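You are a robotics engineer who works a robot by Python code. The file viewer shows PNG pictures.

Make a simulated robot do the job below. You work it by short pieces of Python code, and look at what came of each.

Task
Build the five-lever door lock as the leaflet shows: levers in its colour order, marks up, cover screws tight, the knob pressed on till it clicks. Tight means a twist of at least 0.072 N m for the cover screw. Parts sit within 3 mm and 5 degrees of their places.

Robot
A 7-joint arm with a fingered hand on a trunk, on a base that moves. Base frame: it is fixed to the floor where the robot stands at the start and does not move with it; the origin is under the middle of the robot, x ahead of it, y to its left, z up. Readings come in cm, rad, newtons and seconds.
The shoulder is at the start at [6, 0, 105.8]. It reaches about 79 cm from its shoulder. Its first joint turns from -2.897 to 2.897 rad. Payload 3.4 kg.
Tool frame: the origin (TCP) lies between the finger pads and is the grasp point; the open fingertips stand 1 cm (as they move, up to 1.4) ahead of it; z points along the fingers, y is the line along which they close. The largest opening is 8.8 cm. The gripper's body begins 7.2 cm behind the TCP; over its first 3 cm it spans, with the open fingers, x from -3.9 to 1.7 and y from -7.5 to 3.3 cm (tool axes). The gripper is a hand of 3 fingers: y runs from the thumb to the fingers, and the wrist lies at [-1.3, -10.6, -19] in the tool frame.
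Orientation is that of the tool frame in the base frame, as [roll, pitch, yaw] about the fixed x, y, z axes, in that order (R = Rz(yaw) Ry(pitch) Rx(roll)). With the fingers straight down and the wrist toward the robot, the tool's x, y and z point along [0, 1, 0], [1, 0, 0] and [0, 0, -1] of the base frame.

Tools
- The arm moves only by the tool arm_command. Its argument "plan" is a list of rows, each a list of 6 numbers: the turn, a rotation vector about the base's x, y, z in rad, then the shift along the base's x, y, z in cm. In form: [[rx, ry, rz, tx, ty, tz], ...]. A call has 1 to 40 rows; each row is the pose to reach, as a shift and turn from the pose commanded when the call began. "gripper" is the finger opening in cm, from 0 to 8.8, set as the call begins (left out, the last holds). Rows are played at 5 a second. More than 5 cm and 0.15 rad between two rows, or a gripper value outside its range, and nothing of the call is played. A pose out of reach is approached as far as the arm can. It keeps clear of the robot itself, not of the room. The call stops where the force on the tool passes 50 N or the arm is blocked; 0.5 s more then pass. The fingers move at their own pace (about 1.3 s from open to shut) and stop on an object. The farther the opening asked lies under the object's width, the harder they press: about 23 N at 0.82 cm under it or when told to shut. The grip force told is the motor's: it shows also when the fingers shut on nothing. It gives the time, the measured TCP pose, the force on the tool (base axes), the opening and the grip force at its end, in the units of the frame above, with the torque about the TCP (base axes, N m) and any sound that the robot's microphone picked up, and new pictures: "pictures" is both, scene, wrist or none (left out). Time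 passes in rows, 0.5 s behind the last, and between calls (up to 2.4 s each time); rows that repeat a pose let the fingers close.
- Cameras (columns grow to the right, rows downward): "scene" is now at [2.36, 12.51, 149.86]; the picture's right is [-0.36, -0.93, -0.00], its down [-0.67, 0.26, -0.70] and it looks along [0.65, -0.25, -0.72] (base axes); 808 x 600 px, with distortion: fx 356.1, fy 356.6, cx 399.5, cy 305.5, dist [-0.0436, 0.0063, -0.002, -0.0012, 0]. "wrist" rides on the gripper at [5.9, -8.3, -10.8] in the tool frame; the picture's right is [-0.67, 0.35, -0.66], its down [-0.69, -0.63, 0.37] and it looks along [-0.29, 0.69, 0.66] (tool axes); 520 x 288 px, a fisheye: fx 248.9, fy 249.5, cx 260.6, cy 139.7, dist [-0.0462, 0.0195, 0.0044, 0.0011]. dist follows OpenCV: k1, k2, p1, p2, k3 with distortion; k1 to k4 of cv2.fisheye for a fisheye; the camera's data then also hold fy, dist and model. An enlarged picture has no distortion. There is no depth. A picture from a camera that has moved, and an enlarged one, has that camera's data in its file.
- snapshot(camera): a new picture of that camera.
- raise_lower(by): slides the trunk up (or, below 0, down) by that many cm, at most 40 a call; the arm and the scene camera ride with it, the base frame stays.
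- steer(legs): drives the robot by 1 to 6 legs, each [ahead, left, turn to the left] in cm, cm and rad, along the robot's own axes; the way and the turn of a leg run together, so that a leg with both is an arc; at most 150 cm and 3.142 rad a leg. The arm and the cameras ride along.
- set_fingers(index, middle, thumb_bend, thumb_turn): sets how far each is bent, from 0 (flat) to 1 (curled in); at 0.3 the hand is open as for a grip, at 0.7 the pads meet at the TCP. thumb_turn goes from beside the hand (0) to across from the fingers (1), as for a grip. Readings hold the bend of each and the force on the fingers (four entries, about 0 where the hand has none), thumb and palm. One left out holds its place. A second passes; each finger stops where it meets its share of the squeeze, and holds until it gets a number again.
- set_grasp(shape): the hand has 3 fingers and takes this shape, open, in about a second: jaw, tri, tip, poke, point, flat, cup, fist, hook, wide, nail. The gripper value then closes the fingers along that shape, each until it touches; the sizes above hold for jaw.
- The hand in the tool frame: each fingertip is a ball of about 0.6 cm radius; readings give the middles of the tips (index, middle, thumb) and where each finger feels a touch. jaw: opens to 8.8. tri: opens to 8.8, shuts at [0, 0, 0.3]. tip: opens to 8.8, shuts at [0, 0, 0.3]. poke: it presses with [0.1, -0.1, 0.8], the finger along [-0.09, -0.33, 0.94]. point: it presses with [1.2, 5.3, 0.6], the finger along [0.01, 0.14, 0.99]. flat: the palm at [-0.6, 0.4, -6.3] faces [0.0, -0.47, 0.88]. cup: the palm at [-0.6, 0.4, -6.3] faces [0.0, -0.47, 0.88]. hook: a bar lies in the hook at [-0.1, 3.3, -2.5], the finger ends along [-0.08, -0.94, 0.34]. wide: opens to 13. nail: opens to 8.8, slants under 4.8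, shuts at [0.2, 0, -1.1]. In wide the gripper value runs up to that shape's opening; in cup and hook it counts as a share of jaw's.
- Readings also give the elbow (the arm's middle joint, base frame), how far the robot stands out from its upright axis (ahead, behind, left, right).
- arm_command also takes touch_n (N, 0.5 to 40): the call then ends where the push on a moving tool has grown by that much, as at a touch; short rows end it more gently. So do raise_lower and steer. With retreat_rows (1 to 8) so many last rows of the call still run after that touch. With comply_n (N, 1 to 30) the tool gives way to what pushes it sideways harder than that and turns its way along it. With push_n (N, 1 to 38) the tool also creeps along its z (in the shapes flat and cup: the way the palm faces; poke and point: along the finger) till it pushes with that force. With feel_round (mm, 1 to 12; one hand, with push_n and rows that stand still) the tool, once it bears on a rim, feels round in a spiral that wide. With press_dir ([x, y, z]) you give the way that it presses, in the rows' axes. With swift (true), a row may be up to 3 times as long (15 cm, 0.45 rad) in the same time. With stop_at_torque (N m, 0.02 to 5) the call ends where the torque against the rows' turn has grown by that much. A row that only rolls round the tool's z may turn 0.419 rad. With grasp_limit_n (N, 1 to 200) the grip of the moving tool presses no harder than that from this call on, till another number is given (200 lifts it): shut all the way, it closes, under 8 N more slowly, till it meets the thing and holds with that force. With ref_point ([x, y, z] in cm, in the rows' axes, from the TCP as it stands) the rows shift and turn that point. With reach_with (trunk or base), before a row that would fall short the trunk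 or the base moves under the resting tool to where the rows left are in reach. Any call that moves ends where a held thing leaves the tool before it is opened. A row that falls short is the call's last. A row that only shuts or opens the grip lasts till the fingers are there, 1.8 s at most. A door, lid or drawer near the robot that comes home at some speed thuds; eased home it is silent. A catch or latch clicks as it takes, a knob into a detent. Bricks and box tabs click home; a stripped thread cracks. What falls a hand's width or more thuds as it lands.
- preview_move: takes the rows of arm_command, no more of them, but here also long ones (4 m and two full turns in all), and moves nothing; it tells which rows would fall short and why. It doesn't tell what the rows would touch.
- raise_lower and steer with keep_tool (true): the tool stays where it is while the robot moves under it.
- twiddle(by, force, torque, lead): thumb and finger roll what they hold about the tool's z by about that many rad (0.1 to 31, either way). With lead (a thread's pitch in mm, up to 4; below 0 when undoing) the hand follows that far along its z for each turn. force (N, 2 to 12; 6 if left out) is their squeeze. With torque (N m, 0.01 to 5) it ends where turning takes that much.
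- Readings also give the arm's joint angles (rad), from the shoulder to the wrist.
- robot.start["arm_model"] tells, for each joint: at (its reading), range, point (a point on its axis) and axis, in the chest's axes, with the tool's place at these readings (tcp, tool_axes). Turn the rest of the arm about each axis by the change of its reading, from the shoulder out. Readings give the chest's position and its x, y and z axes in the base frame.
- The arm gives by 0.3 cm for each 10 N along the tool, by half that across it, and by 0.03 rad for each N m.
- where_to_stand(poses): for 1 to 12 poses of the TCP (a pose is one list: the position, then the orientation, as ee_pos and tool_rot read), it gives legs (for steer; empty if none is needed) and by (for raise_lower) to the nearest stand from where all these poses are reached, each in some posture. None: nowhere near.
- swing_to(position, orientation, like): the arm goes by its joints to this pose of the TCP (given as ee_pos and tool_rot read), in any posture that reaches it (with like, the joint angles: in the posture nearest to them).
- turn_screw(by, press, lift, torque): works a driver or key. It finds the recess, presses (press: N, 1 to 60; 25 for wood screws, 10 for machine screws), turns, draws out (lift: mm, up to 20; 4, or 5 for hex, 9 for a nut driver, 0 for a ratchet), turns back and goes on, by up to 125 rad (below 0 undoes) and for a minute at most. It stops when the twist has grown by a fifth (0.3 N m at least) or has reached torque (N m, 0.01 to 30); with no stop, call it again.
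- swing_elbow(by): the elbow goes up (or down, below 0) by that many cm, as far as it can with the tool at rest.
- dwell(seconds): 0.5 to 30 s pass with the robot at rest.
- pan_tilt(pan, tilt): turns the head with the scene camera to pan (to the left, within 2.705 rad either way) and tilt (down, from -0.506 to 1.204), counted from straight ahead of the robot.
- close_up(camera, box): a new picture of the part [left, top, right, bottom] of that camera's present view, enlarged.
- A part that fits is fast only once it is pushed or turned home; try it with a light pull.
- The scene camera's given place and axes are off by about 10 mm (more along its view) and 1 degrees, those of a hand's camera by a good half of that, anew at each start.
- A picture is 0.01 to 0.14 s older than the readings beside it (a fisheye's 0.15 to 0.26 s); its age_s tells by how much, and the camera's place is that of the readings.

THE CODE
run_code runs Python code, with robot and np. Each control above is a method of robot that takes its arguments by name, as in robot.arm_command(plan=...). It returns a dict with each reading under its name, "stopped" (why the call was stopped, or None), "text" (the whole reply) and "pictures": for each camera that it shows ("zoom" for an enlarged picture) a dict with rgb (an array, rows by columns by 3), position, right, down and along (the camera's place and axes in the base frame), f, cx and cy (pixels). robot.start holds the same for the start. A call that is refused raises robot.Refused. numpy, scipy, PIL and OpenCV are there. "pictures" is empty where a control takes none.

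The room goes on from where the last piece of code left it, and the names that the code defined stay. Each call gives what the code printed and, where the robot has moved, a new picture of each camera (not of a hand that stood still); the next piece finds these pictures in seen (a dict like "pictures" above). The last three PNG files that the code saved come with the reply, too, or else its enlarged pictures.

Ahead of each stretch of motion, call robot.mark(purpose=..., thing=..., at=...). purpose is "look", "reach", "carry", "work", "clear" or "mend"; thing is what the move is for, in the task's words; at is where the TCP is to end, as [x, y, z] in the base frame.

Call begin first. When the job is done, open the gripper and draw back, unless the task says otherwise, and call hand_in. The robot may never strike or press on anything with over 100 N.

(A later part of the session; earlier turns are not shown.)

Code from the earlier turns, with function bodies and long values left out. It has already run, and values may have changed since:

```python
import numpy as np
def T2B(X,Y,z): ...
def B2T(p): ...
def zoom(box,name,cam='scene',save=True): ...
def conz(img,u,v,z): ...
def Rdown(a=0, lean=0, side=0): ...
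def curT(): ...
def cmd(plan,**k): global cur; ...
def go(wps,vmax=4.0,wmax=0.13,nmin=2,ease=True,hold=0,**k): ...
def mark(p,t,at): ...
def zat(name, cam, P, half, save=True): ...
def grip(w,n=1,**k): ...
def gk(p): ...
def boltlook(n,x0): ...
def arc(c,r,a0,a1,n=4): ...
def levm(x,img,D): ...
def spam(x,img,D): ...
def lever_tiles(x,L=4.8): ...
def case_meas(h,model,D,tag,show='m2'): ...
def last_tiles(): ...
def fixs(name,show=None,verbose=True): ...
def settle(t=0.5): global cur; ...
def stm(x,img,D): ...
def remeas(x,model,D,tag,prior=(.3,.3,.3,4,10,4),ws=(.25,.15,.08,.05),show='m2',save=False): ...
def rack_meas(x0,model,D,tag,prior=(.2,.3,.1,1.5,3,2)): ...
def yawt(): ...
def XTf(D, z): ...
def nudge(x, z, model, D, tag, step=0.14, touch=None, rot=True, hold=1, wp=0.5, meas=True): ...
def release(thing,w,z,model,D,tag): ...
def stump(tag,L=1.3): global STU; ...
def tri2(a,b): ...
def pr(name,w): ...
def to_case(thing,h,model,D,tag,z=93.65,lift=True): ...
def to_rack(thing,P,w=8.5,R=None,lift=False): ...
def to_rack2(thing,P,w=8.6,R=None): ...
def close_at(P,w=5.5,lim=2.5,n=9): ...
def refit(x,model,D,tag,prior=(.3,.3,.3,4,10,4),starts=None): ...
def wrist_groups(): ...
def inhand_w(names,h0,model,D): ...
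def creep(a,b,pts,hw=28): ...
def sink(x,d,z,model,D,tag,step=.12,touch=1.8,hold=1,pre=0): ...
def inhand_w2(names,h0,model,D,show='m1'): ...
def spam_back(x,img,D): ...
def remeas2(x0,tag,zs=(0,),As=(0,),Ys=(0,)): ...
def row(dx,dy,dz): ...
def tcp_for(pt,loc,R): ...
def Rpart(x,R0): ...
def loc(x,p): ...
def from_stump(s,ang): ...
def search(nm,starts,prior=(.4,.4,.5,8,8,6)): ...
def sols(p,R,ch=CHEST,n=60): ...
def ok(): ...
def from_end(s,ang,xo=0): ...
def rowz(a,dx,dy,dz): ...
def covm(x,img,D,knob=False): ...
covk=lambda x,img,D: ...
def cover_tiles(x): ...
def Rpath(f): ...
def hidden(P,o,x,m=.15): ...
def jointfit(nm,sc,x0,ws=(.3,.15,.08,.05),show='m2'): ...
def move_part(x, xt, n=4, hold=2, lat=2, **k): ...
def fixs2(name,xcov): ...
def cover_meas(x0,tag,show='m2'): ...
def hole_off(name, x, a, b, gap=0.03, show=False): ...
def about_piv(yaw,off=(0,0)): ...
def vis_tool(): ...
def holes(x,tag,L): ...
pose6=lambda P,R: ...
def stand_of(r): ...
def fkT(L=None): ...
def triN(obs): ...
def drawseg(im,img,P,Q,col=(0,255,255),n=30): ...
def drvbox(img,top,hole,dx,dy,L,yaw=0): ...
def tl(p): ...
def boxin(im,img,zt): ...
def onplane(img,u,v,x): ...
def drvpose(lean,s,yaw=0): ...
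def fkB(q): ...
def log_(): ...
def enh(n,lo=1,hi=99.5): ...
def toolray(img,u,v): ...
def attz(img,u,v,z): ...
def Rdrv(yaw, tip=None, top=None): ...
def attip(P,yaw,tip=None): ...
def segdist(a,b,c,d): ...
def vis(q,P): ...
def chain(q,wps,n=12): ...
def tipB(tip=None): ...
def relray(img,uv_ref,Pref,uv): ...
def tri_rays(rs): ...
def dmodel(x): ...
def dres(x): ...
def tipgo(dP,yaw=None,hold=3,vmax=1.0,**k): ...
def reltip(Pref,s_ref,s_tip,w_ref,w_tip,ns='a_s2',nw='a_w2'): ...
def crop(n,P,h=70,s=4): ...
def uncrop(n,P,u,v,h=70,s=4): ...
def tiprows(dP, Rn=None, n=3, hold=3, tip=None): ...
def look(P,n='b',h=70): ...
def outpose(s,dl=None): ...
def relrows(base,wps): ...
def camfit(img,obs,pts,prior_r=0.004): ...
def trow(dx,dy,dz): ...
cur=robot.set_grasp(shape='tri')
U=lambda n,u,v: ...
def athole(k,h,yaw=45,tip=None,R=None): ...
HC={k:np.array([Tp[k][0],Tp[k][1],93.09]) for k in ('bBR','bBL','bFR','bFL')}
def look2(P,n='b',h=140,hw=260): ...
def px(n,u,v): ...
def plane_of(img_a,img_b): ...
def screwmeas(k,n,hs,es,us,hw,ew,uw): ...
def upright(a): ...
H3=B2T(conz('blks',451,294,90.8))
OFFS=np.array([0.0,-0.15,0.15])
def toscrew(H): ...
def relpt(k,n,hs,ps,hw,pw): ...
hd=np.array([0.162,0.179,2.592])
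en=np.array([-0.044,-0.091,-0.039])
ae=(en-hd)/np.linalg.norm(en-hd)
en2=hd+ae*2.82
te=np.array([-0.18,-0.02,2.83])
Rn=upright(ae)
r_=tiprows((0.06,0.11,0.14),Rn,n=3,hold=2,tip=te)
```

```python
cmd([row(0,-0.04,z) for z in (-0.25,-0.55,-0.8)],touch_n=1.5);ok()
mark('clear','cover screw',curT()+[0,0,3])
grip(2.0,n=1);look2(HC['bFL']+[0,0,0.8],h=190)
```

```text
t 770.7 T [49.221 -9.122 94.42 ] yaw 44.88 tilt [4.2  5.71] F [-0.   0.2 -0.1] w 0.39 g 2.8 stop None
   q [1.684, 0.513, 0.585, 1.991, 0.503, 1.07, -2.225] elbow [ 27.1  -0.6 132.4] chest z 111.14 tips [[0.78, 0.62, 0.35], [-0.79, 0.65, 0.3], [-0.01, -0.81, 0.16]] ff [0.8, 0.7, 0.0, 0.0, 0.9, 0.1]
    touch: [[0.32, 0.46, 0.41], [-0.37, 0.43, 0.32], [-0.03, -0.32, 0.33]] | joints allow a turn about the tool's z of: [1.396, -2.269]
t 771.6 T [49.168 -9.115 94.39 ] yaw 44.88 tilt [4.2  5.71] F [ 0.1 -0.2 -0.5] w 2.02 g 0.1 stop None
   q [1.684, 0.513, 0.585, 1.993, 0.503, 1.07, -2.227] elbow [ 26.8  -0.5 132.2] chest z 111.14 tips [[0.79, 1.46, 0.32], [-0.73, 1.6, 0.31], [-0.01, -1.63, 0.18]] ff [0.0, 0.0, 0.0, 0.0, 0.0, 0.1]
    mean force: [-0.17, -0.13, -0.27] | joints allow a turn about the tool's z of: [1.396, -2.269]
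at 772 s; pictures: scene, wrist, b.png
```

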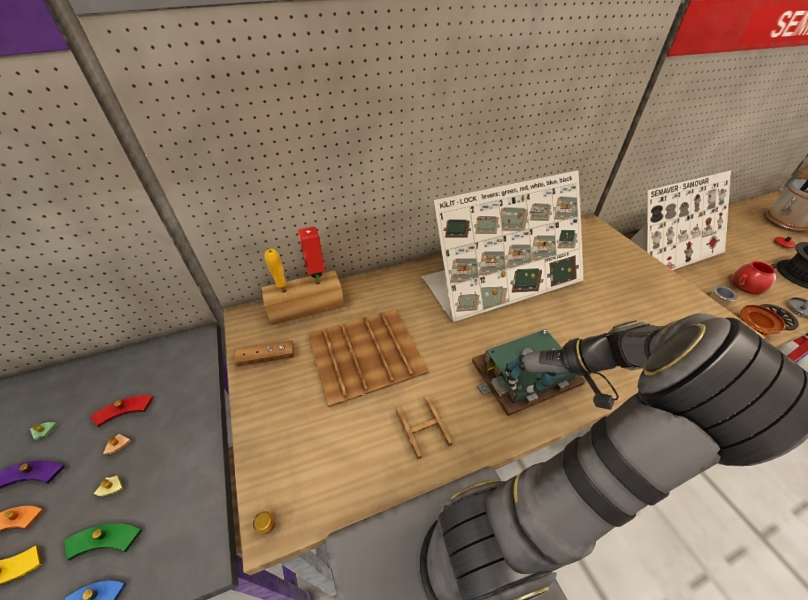

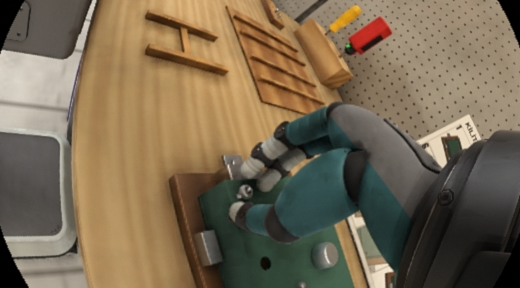

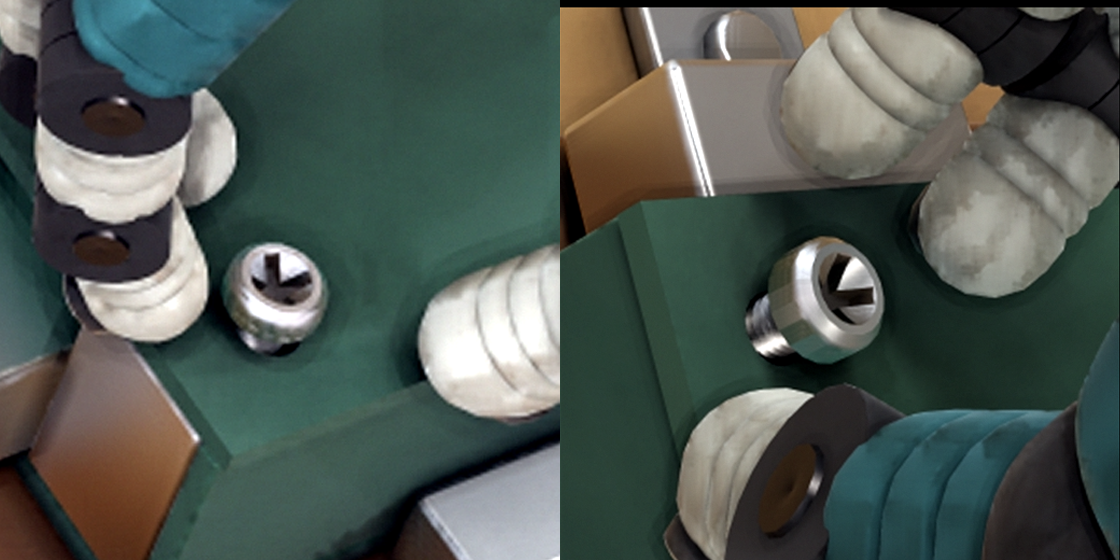

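```python
zat('blks','scene',(82.3,38,89.5),40)
def toscrew(H,yaw=45):
    p=curT()
    wp=[(p+[0,0,2.2],None),((p[0]+4,p[1]+6,98.7),Rdown(45,2)),((71,19,98.5),Rdown(yaw)),(H+[-1.5,-2.5,4.0],Rdown(yaw)),(H+OFFS+[0,0,1.6],Rdown(yaw))]
    mark('reach','cover screw',H);go(wp,vmax=4.0,gripper=2.0,hold=3);ok()
    look2(H+[0,0,0.3],h=140,hw=200);zoom([150,108,330,288],'blkw','wrist')
O3=B2T(conz('blks',463,318,89.5));O4=B2T(conz('blks',594,296,89.5));print(O3,O4)
toscrew(np.array([*(0.4*H3+0.6*O3)[:2],90.82]));print(fkT())
```

```text
[81.136 36.779 89.5  ] [80.646 33.821 89.5  ]
t 776.6 T [81.049 36.638 92.48 ] yaw 45.00 tilt [-0.02  0.23] F [ 0.2  0.3 -1.1] w 2.02 g 0.0 stop None
   q [-0.031, 0.874, 0.377, 1.323, 0.147, 0.428, -0.707] elbow [ 48.9  16.6 125.4] chest z 111.14 tips [[0.81, 1.65, 0.38], [-0.73, 1.6, 0.31], [-0.01, -1.63, 0.18]] ff [0.1, 0.1, 0.1, 0.0, 0.0, 0.1]
    mean force: [0.22, 0.01, -0.28] | joints allow a turn about the tool's z of: [1.92, -0.873]
[80.958 36.439 92.605]
at 777 s; pictures: scene, wrist, blks.png, b.png, blkw.png
```

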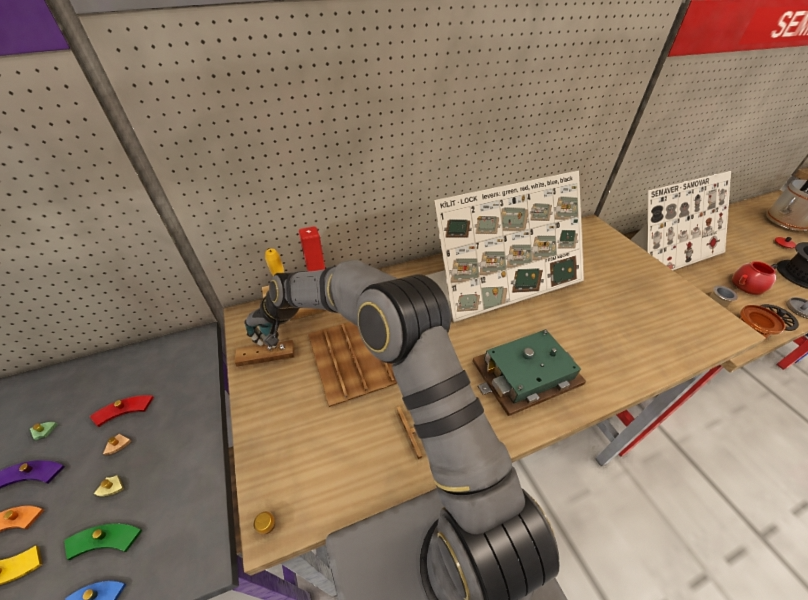

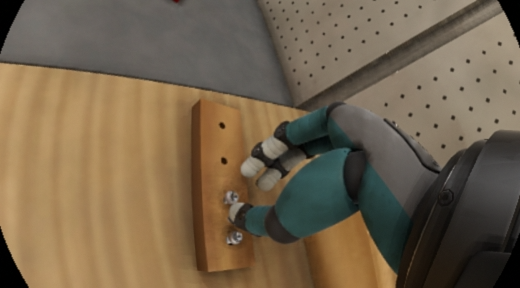

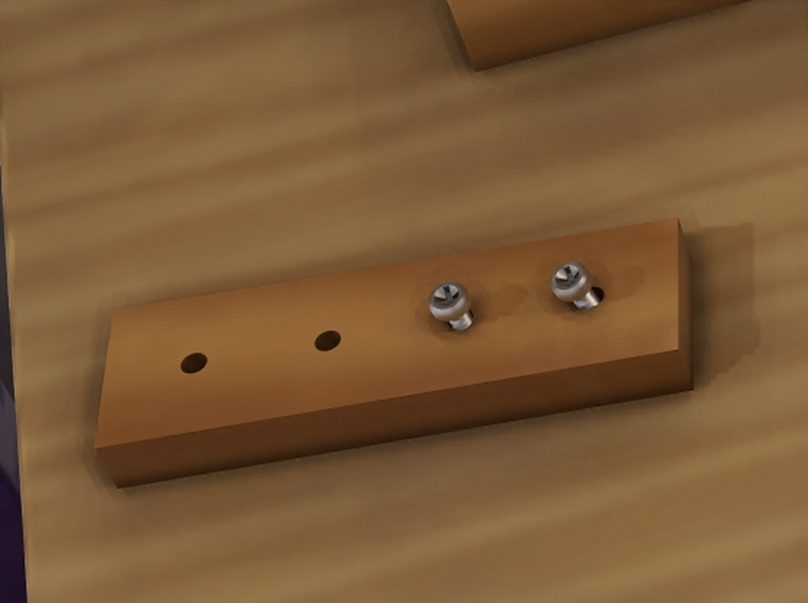

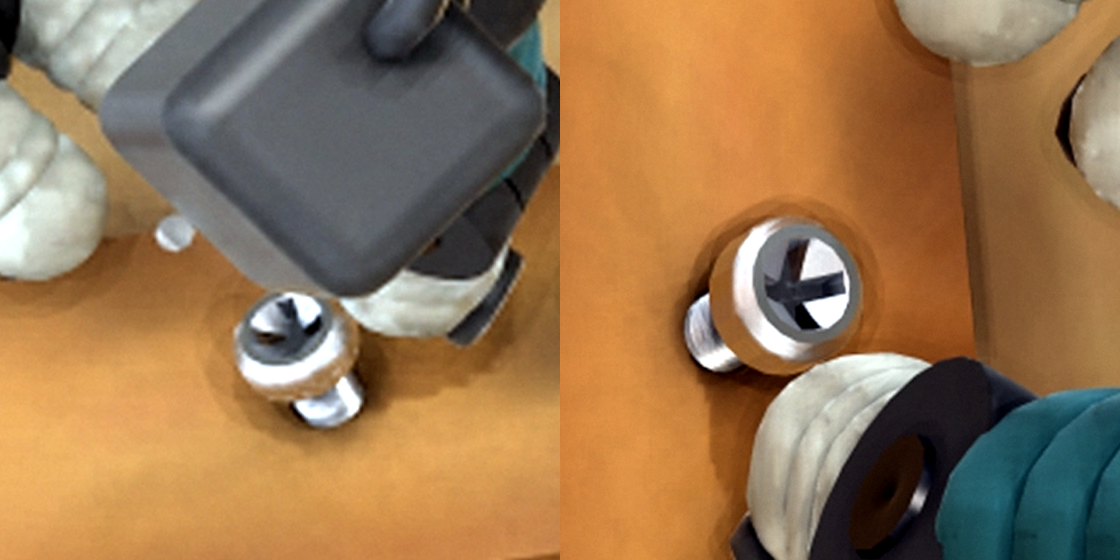

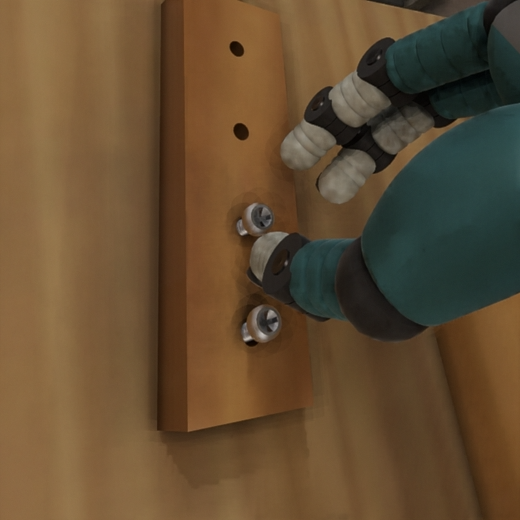

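```python
S_={'NRt':((679,350),89.5),'FRt':((678,218),89.5),'NRb':((693,389),87.92),'o1':((193.5,363),89.5),'o2':((327.5,341),89.5),'h3':((447,294),90.80),'h4':((567,274),90.78)}
W_={'NRt':(188,431),'FRt':(315,407),'NRb':(158,430),'o1':(237,48.5),'o2':(241.5,131.5),'h3':(262.5,216),'h4':(268.5,321)}
BP={k:B2T(conz('blks',*uv,z)) for k,(uv,z) in S_.items()}
x,tcpv,Rv,mx,sd=camfit('blkw',W_,BP);inT=lambda P:((T2B(*P)-T2B(*tcpv))@Rv).round(2)
O3=BP['o2']+(BP['o2']-BP['o1']);O4=O3+(BP['o2']-BP['o1'])
print(x.round(3),tcpv,curT(),mx,sd.round(3),'head',inT(BP['h3']),'hole',inT(O3),'h4',inT(BP['h4']),O3,O4,BP['h4'])
print([attz(*px('b',806,283),z).round(2) for z in (1.5,1.6,1.7)])
```

```text
[ 0.003  0.001  0.001 -0.089 -0.008 -0.116] [80.942 36.657 92.351] [81.049 36.638 92.48 ] 1.5763016766745372 [0.003 0.004 0.003 0.06  0.067 0.059] head [0.19 0.05 1.55] hole [-0.01  0.25  2.85] h4 [-1.39 -2.13  1.56] [81.124 36.846 89.5  ] [80.619 33.886 89.5  ] [80.417 34.174 90.78 ]
[array([0.26, 0.01, 1.5 ]), array([0.21, 0.07, 1.6 ]), array([0.17, 0.13, 1.7 ])]
at 777 s; pictures: none, as the robot has not moved
```

```python
cmd([trow(0.08*s,0.0,z) for s,z in ((.6,0.6),(1,1.25),(1,1.68),(1,1.68))]);ok()
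grip(0.1,n=2,grasp_limit_n=2)
look2(np.array([*O3[:2],90.5]),'b1',h=140,hw=200)
ff=cur['finger forces'];assert ff[0]>0.4 and ff[1]>0.4 and ff[4]>0.4
mark('carry','cover screw',HC['bFR']+[0,0,3])
cmd([row(0,0,z) for z in (0.3,0.8,1.4,2.1,2.9,3.2)]);ok()
look2(tipB(np.array([0,0.1,1.2])),h=160,hw=260)
```

```text
t 777.7 T [80.874 36.678 90.89 ] yaw 45.00 tilt [-0.02  0.23] F [-0.9 -0.1  0. ] w 2.02 g 0.0 stop None
   q [-0.026, 0.908, 0.384, 1.328, 0.145, 0.394, -0.723] elbow [ 49.3  16.2 124.8] chest z 111.14 tips [[0.81, 1.65, 0.38], [-0.73, 1.6, 0.31], [-0.01, -1.63, 0.18]] ff [0.1, 0.0, 0.0, 0.0, 0.0, 0.1]
    joints allow a turn about the tool's z of: [1.92, -0.873]
t 779.3 T [81.091 36.802 90.82 ] yaw 45.00 tilt [-0.02  0.23] F [-0.2  0.9 -0.3] w 0.01 g 2.0 stop None
   q [-0.028, 0.908, 0.382, 1.326, 0.145, 0.394, -0.721] elbow [ 49.2  16.7 124.8] chest z 111.14 tips [[0.66, 0.07, 0.27], [-0.8, 0.73, 0.29], [-0.03, -0.97, 0.33]] ff [2.3, 1.4, 0.0, 0.1, 1.5, 0.0]
    mean force: [0.06, 0.0, 0.32] | touch: [[0.29, 0.02, 0.39], [-0.45, 0.37, 0.45], [0.0, -0.5, 0.24]] | joints allow a turn about the tool's z of: [1.92, -0.873]
t 781.1 T [80.906 36.675 94.1  ] yaw 45.00 tilt [-0.02  0.23] F [0.3 0.2 0.3] w 0.07 g 1.7 stop None
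   q [-0.031, 0.843, 0.375, 1.325, 0.145, 0.456, -0.691] elbow [ 48.5  16.6 126.2] chest z 111.14 tips [[0.56, 0.17, 0.3], [-0.8, 0.73, 0.29], [0.06, -1.02, 0.18]] ff [0.8, 1.4, 0.0, 0.1, 1.4, 0.0]
    touch: [[0.24, 0.04, 0.3], [-0.5, 0.35, 0.3], [-0.03, -0.5, 0.27]] | joints allow a turn about the tool's z of: [1.92, -0.873]
at 781 s; pictures: scene, wrist, b1.png, b.png
```

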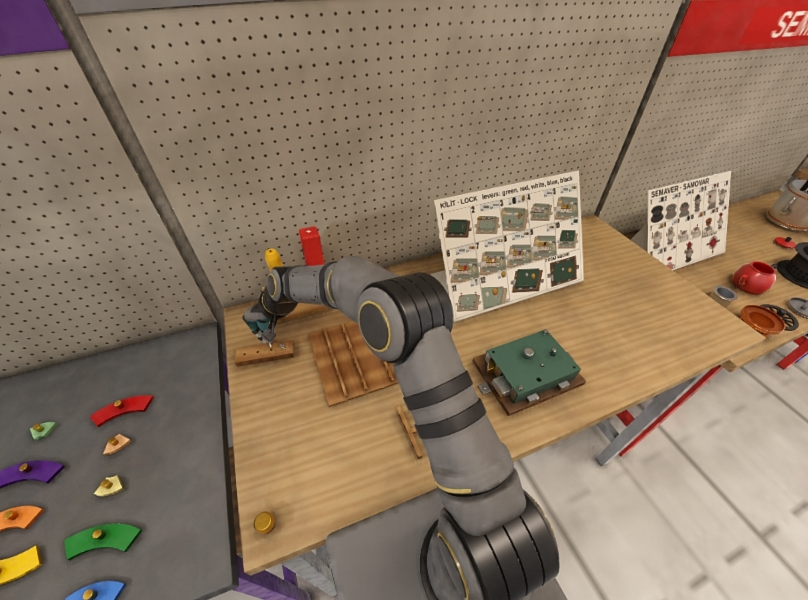

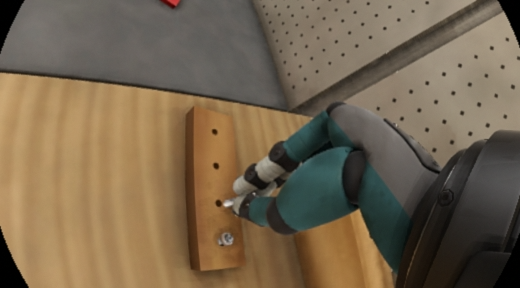

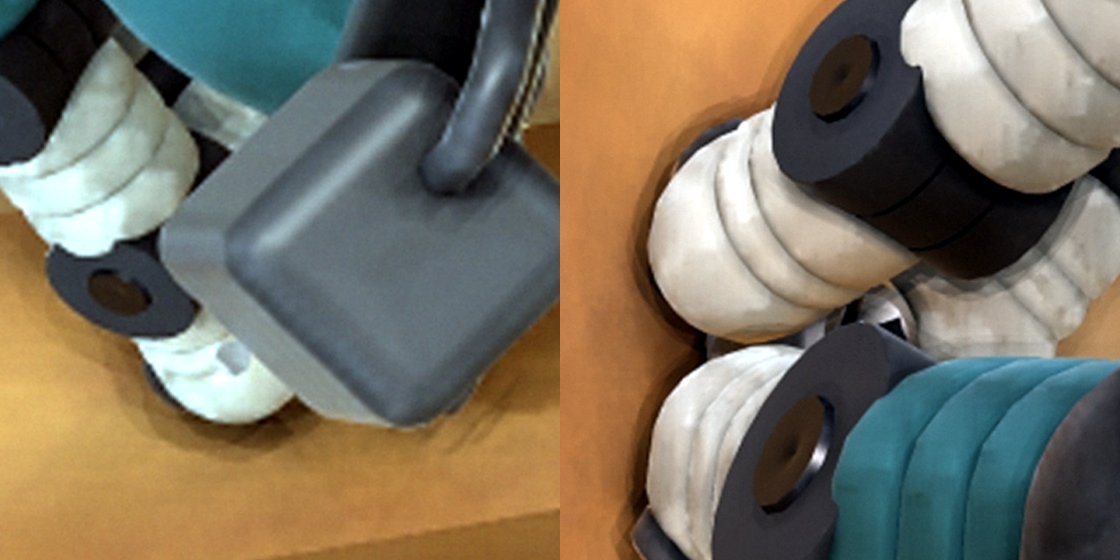

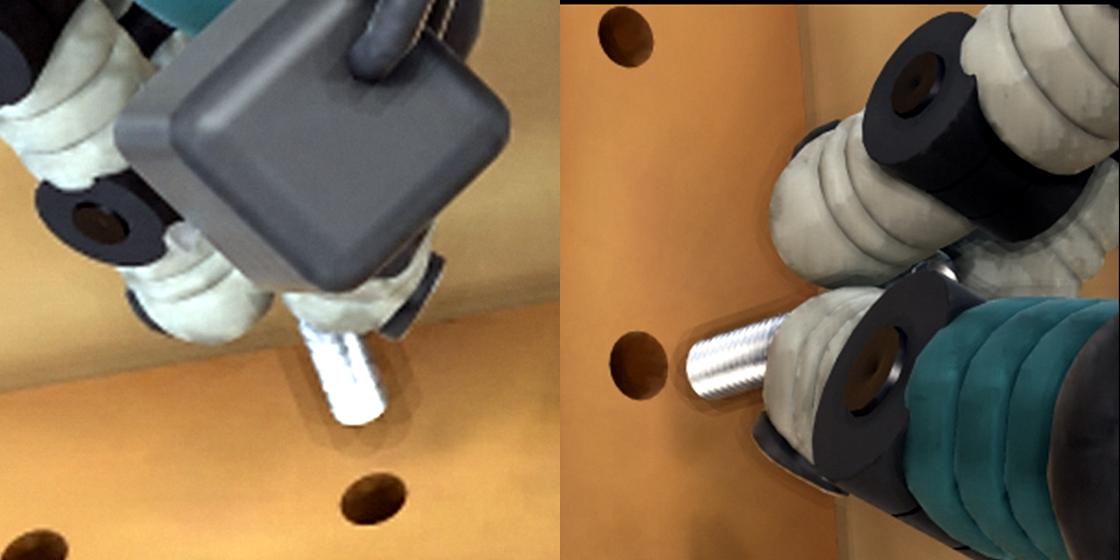

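```python
settle(1.0);look2(tipB(np.array([0,0.1,1.2])),h=160,hw=260)
```

```text
t 782.1 T [80.935 36.723 94.08 ] yaw 45.00 tilt [-0.02  0.23] F [ 0.6 -0.8  0. ] w 0.07 g 2.1 stop None
   q [-0.031, 0.841, 0.377, 1.326, 0.145, 0.456, -0.693] elbow [ 48.4  16.4 125.9] chest z 111.14 tips [[0.56, 0.17, 0.3], [-0.8, 0.73, 0.29], [0.06, -1.02, 0.18]] ff [0.8, 1.5, 0.1, 0.0, 1.4, 0.0]
    mean force: [0.13, 0.03, 0.19] | touch: [[0.23, 0.02, 0.26], [-0.55, 0.34, 0.25], [-0.16, -0.49, 0.26]]
at 782 s; pictures: scene, wrist, b.png
```

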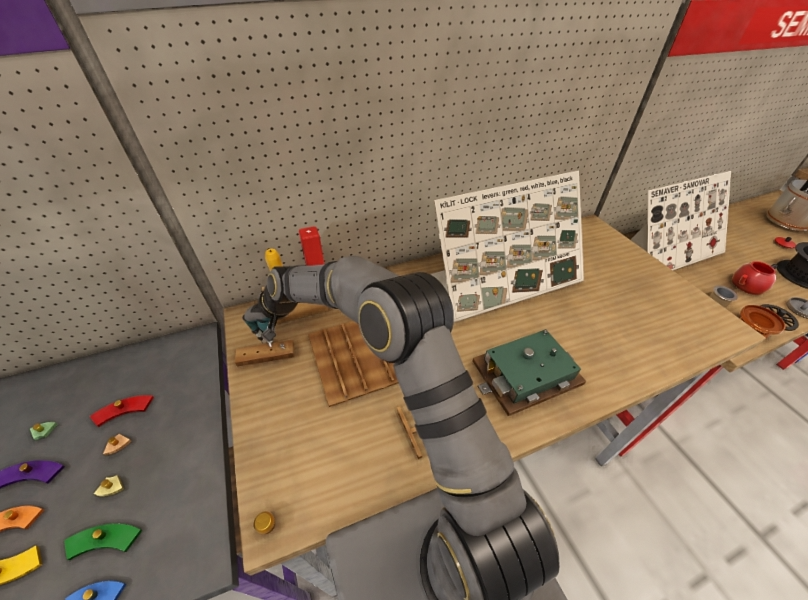

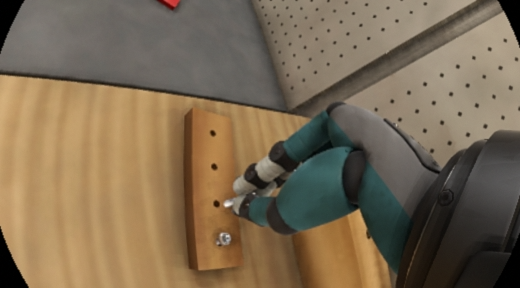

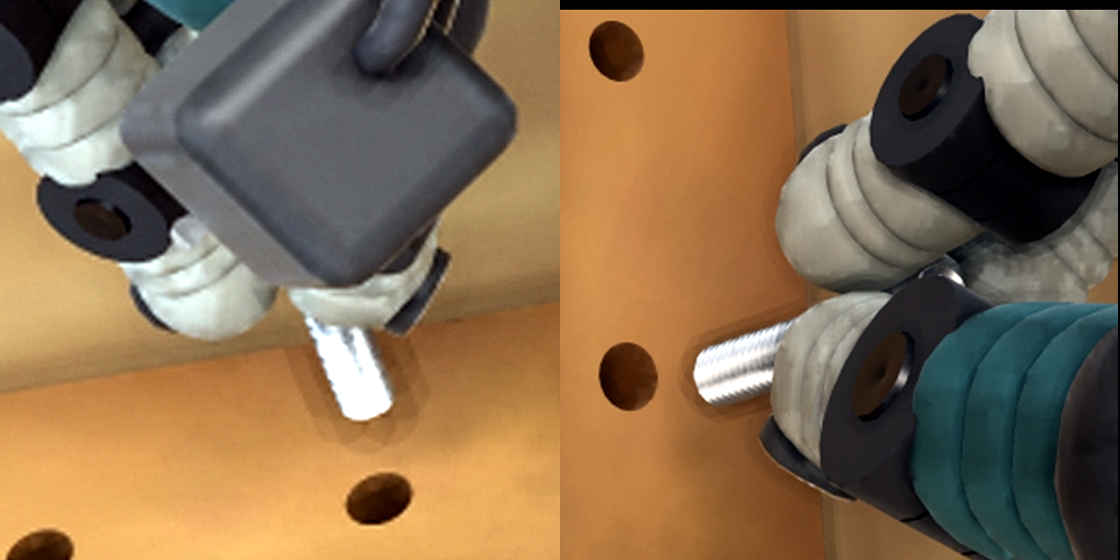

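```python
STIP=attz(*px('b',717,377),2.8);print(STIP)
mark('carry','cover screw',HC['bBL']+[0,0,3])
wp=[((77.5,29,97),Rdown(45)),((67,6,98.0),Rdown(45)),((60.5,-6.5,97.5),Rdown(45)),athole('bBL',0.55)]
go(wp,vmax=4.0,hold=4);ok()
look2(HC['bBL']+[0,0,1.4],h=180);print(fkT())
```

```text
[-0.187 -0.297  2.8  ]
t 787.1 T [59.428 -8.559 96.44 ] yaw 45.00 tilt [ 0.19 -0.14] F [-0.3  0.5 -0.5] w 0.01 g 2.1 stop None
   q [1.424, 0.571, 0.663, 1.791, 0.377, 0.955, -1.859] elbow [ 31.1  -0.8 131.7] chest z 111.03 tips [[0.77, 0.05, 0.29], [-0.86, 0.68, 0.31], [0.08, -1.02, 0.27]] ff [0.4, 1.9, 0.1, 0.0, 1.8, 0.1]
    mean force: [0.03, -0.29, -0.04] | touch: [[0.13, -0.01, 0.36], [-0.56, 0.3, 0.34], [-0.14, -0.51, 0.32]] | joints allow a turn about the tool's z of: [1.222, -2.269]
[59.389 -8.709 96.467]
at 787 s; pictures: scene, wrist, b.png
```

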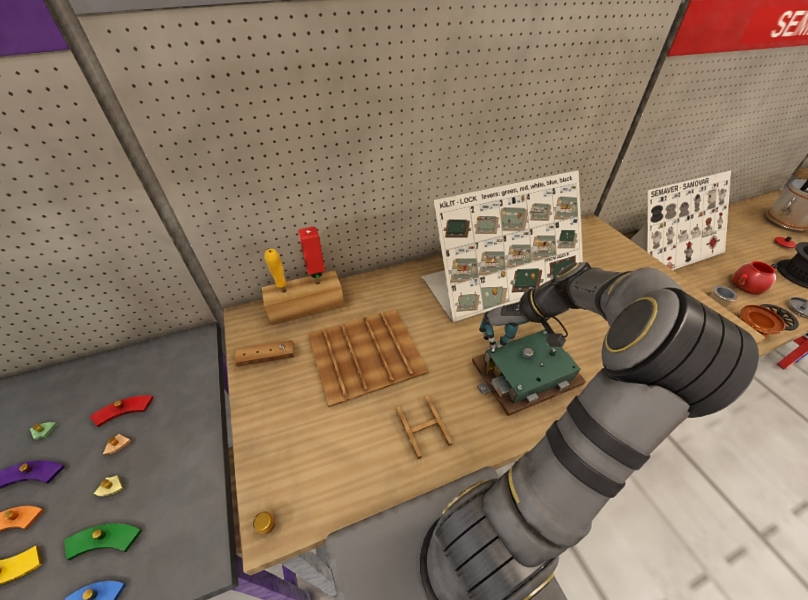

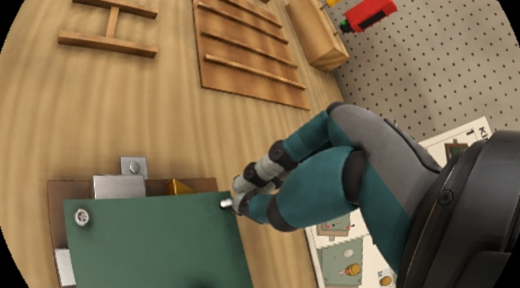

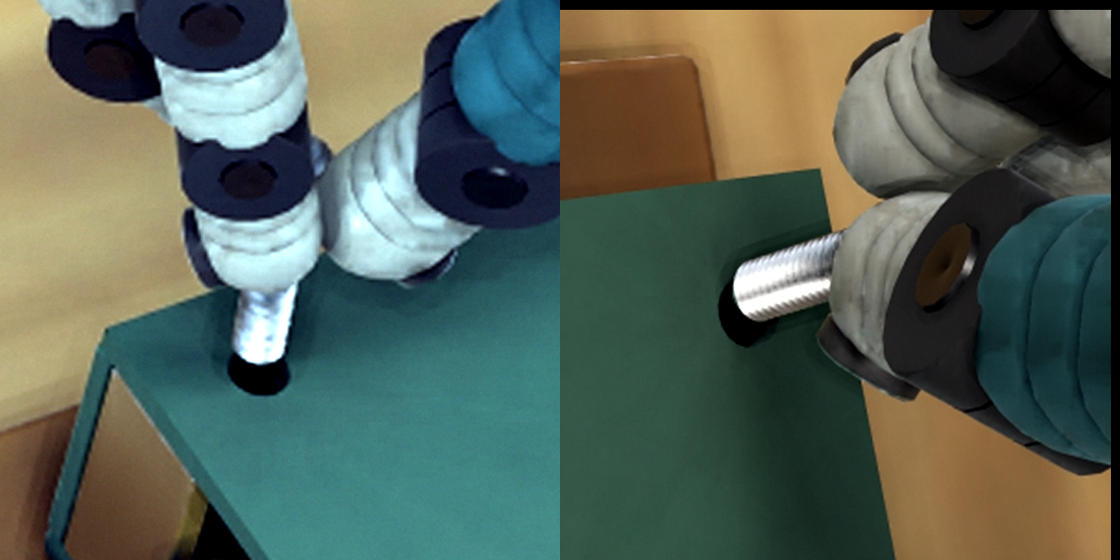

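```python
Pe,ae,te,ate=screwmeas('bBL','b',(259,372),(259,343),(269,295),(748,311),(757,291),(835,265))
```

```text
end rel hole [-0.055  0.099  0.42 ] [0.096, 0.096] axis(down) deg [-4.4 -0.2] end in tool [-0.09 -0.15  2.9 ] axis tool [ 0.056 -0.058  0.997] at z .4 [-0.23 -0.    0.4 ] shifts [0.05 0.04 0.01] [-0.05 -0.01 -0.03]
at 787 s; pictures: none, as the robot has not moved
```

```python
settle(0.5);look2(HC['bBL']+[0,0,1.4],h=180)
```

```text
t 787.6 T [59.447 -8.554 96.44 ] yaw 45.00 tilt [ 0.19 -0.14] F [-0.2  0.4 -0.9] w 0.01 g 2.3 stop None
   q [1.422, 0.571, 0.663, 1.791, 0.377, 0.953, -1.859] elbow [ 31.   -1.1 131.7] chest z 111.03 tips [[0.77, 0.05, 0.29], [-0.73, 0.54, 0.28], [0.08, -1.02, 0.27]] ff [0.4, 1.9, 0.0, 0.0, 1.7, 0.0]
    mean force: [-0.37, -0.35, 0.16] | touch: [[0.18, -0.07, 0.3], [-0.51, 0.3, 0.36], [-0.07, -0.49, 0.26]]
at 788 s; pictures: scene, wrist, b.png
```

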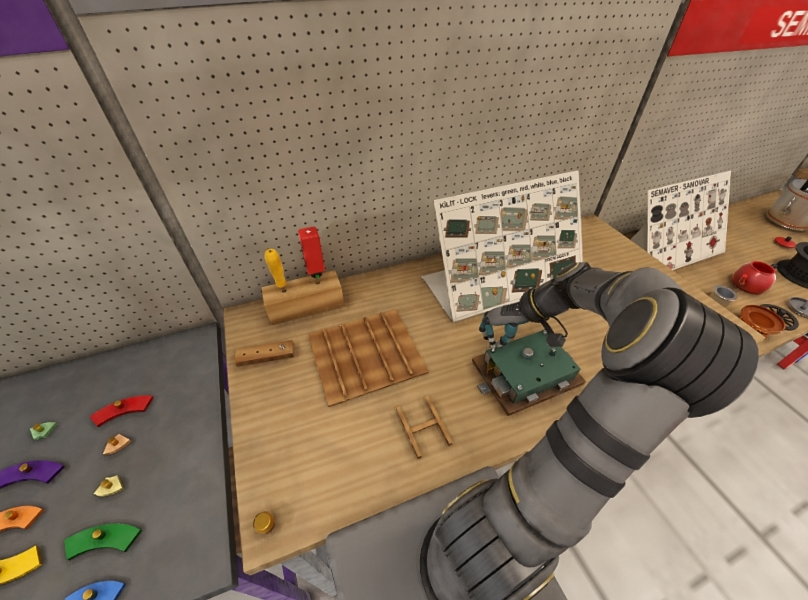

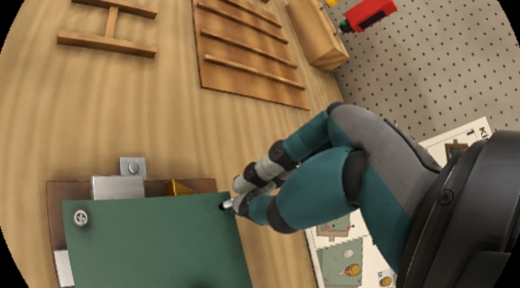

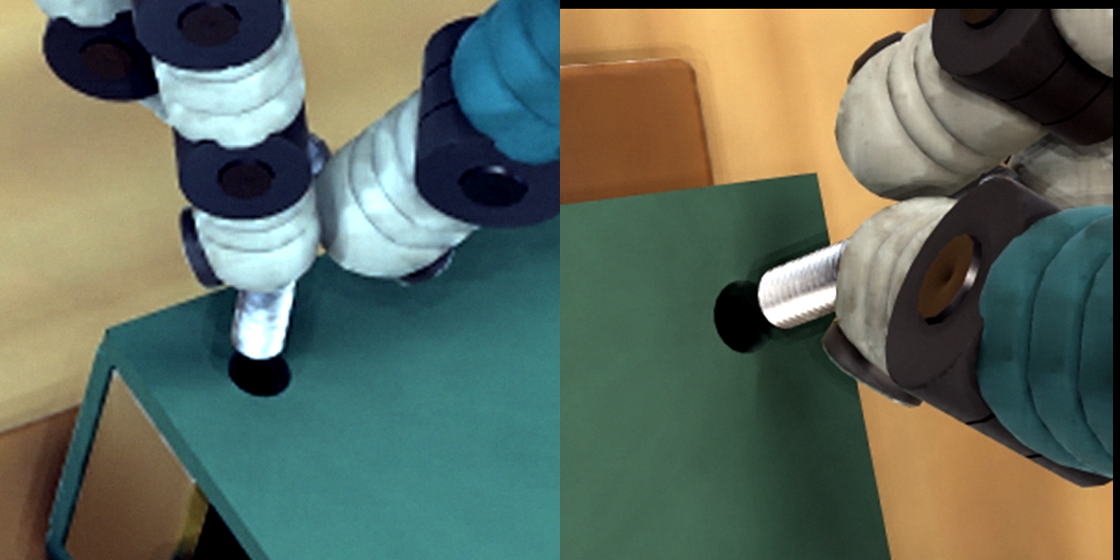

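```python
Pe,ae,te,ate=screwmeas('bBL','b',(260,373),(257,339),(266,295),(744,316),(781,298),(840,274))
```

```text
end rel hole [0.107 0.054 0.42 ] [0.009, 0.009] axis(down) deg [-2.  -2.4] end in tool [-0.22 -0.13  2.92] axis tool [-0.001 -0.056  0.998] at z .4 [-0.22  0.01  0.4 ] shifts [0.06 0.04 0.01] [-0.02  0.03 -0.01]
at 788 s; pictures: none, as the robot has not moved
```

```python
cmd([row(-0.07,-0.06,z) for z in (-0.1,-0.3,-0.5,-0.7,-0.85,-0.85)],touch_n=1.5);ok()
look2(HC['bBL']+[0,0,1.0],h=180);print(fkT())
```

```text
t 789.0 T [59.304 -8.599 95.57 ] yaw 45.00 tilt [ 0.11 -0.06] F [ 0.3 -0.2  0.5] w 0.01 g 1.9 stop None
   q [1.419, 0.592, 0.656, 1.796, 0.374, 0.934, -1.868] elbow [ 31.4  -1.3 131.5] chest z 111.03 tips [[0.77, 0.05, 0.29], [-0.73, 0.54, 0.28], [0.08, -1.02, 0.27]] ff [0.4, 1.9, 0.1, 0.1, 1.7, 0.0]
    touch: [[0.21, -0.02, 0.3], [-0.51, 0.33, 0.31], [-0.11, -0.52, 0.33]] | joints allow a turn about the tool's z of: [1.222, -2.269]
[59.376 -8.686 95.543]
at 789 s; pictures: scene, wrist, b.png
```

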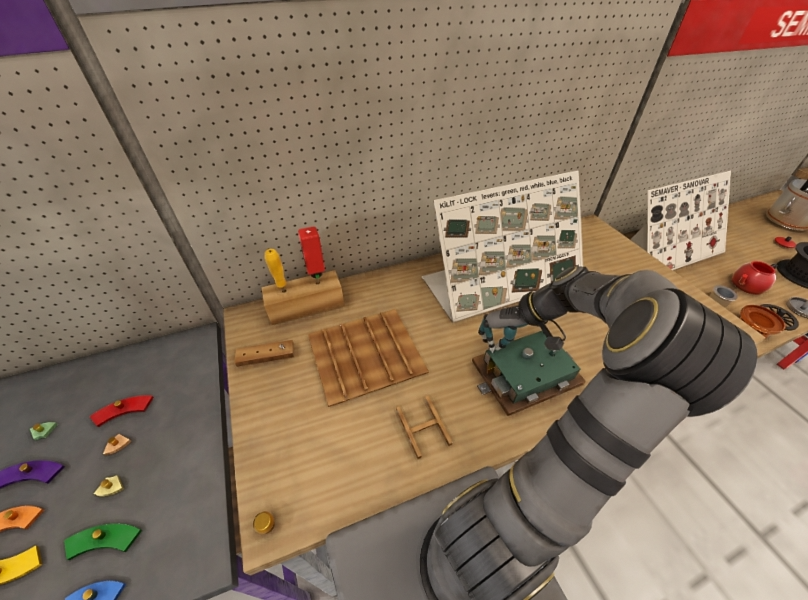

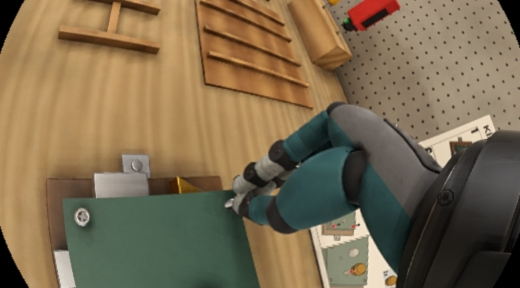

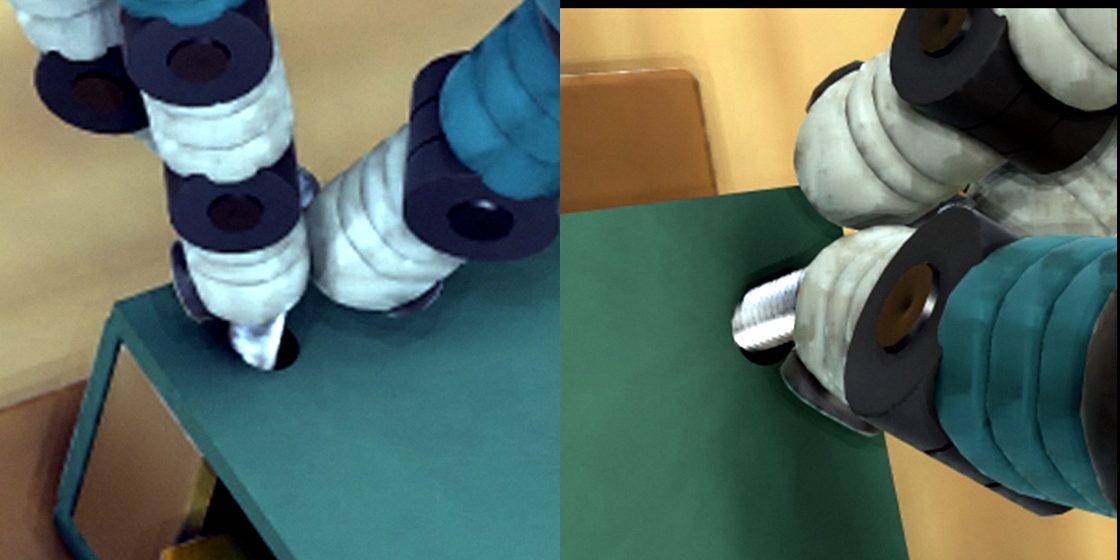

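```python
cmd([row(-0.03,-0.09,z) for z in (-0.2,-0.45,-0.75,-1.0)],touch_n=1.5);ok()
look2(HC['bBL']+[0,0,0.8],'b1',h=180)
mark('clear','cover screw',curT()+[0,0,3])
grip(2.0,n=1);look2(HC['bBL']+[0,0,0.8],h=180)
```

```text
t 790.3 T [59.4   -8.699 94.5  ] yaw 45.00 tilt [ 0.19 -0.14] F [-0.3  0.7 -0.5] w 0.01 g 2.2 stop None
   q [1.414, 0.616, 0.648, 1.796, 0.367, 0.913, -1.88] elbow [ 31.5  -2.4 130.8] chest z 111.03 tips [[0.58, 0.0, 0.26], [-0.73, 0.54, 0.28], [-0.06, -0.83, 0.21]] ff [0.2, 1.0, 0.1, 0.0, 1.0, 0.0]
    touch: [-, [-0.45, 0.29, 0.41], [-0.15, -0.41, 0.37]] | joints allow a turn about the tool's z of: [1.222, -2.269]
t 791.7 T [59.386 -8.682 94.48 ] yaw 45.00 tilt [ 0.19 -0.14] F [ 0.3 -0.1  0.5] w 1.98 g 0.1 stop None
   q [1.415, 0.616, 0.648, 1.798, 0.367, 0.913, -1.881] elbow [ 31.5  -2.4 130.8] chest z 111.03 tips [[0.69, 1.54, 0.35], [-0.72, 1.61, 0.42], [-0.03, -1.7, 0.2]] ff [0.0, 0.0, 0.1, 0.0, 0.0, 0.0]
    mean force: [0.04, -0.17, 0.14] | joints allow a turn about the tool's z of: [1.222, -2.269]
at 792 s; pictures: scene, wrist, b1.png, b.png
```

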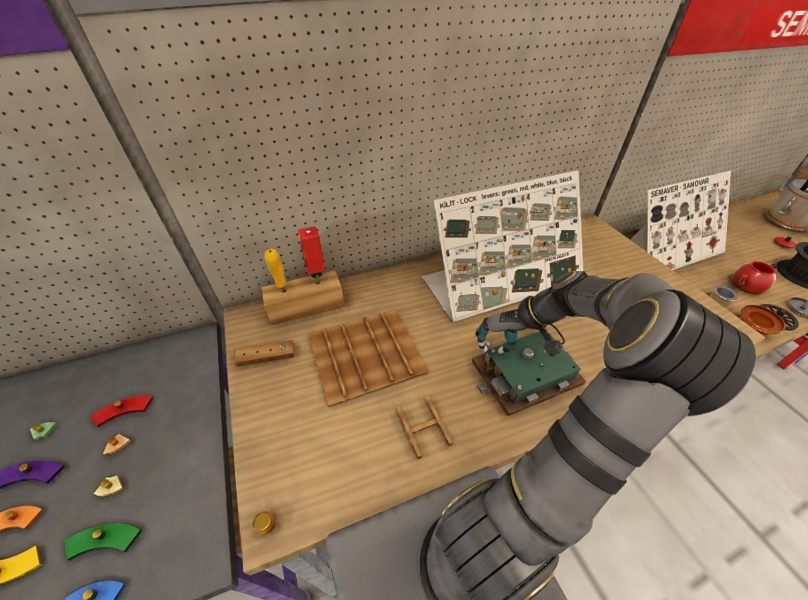

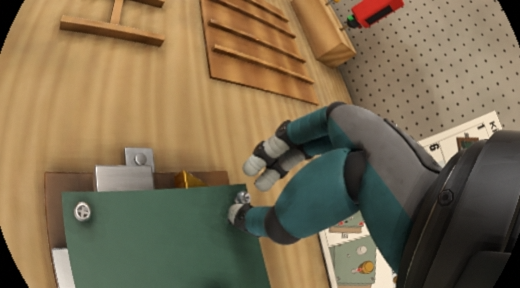

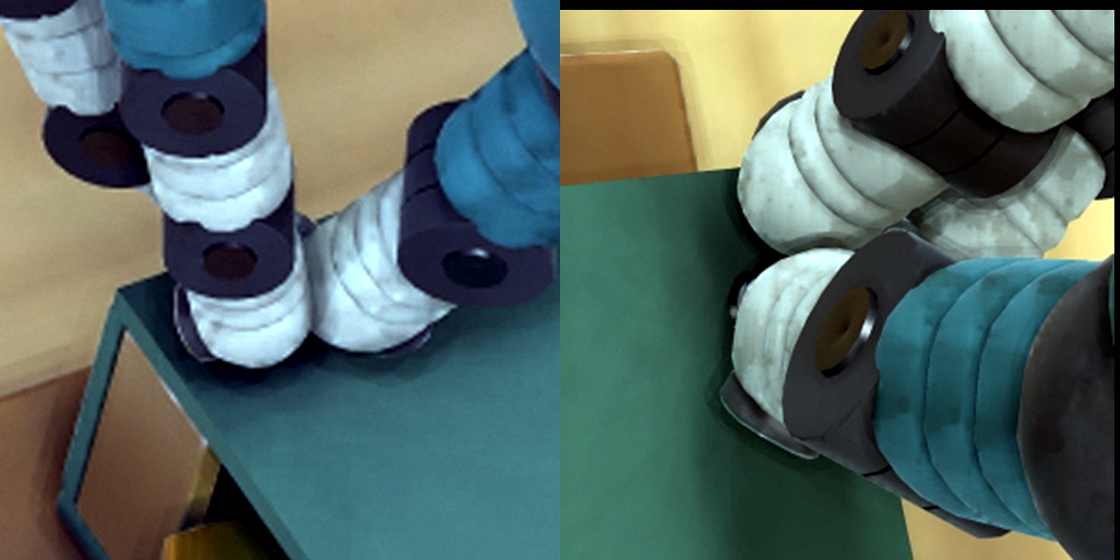

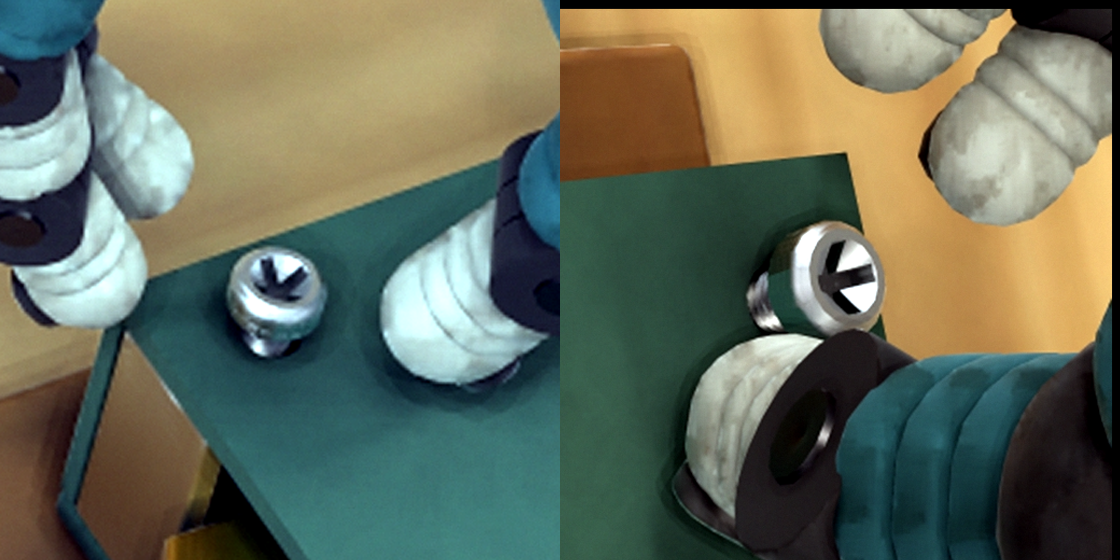

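```python
zat('blks','scene',(82.3,38,89.5),40)
toscrew(np.array([80.5,34.05,90.82]));print(fkT())
```

```text
t 796.7 T [80.561 33.781 92.71 ] yaw 44.94 tilt [0.06 0.15] F [ 0.3  0.4 -0.6] w 2.0 g 0.1 stop None
   q [0.063, 0.84, 0.422, 1.398, 0.159, 0.419, -0.773] elbow [ 48.2  14.9 126.2] chest z 111.13 tips [[0.79, 1.66, 0.34], [-0.72, 1.61, 0.42], [-0.03, -1.7, 0.2]] ff [0.0, 0.0, 0.0, 0.1, 0.1, 0.0]
    mean force: [-0.19, -0.05, -0.05] | joints allow a turn about the tool's z of: [1.92, -0.873]
[80.43  33.64  92.637]
at 797 s; pictures: scene, wrist, blks.png, b.png, blkw.png
```

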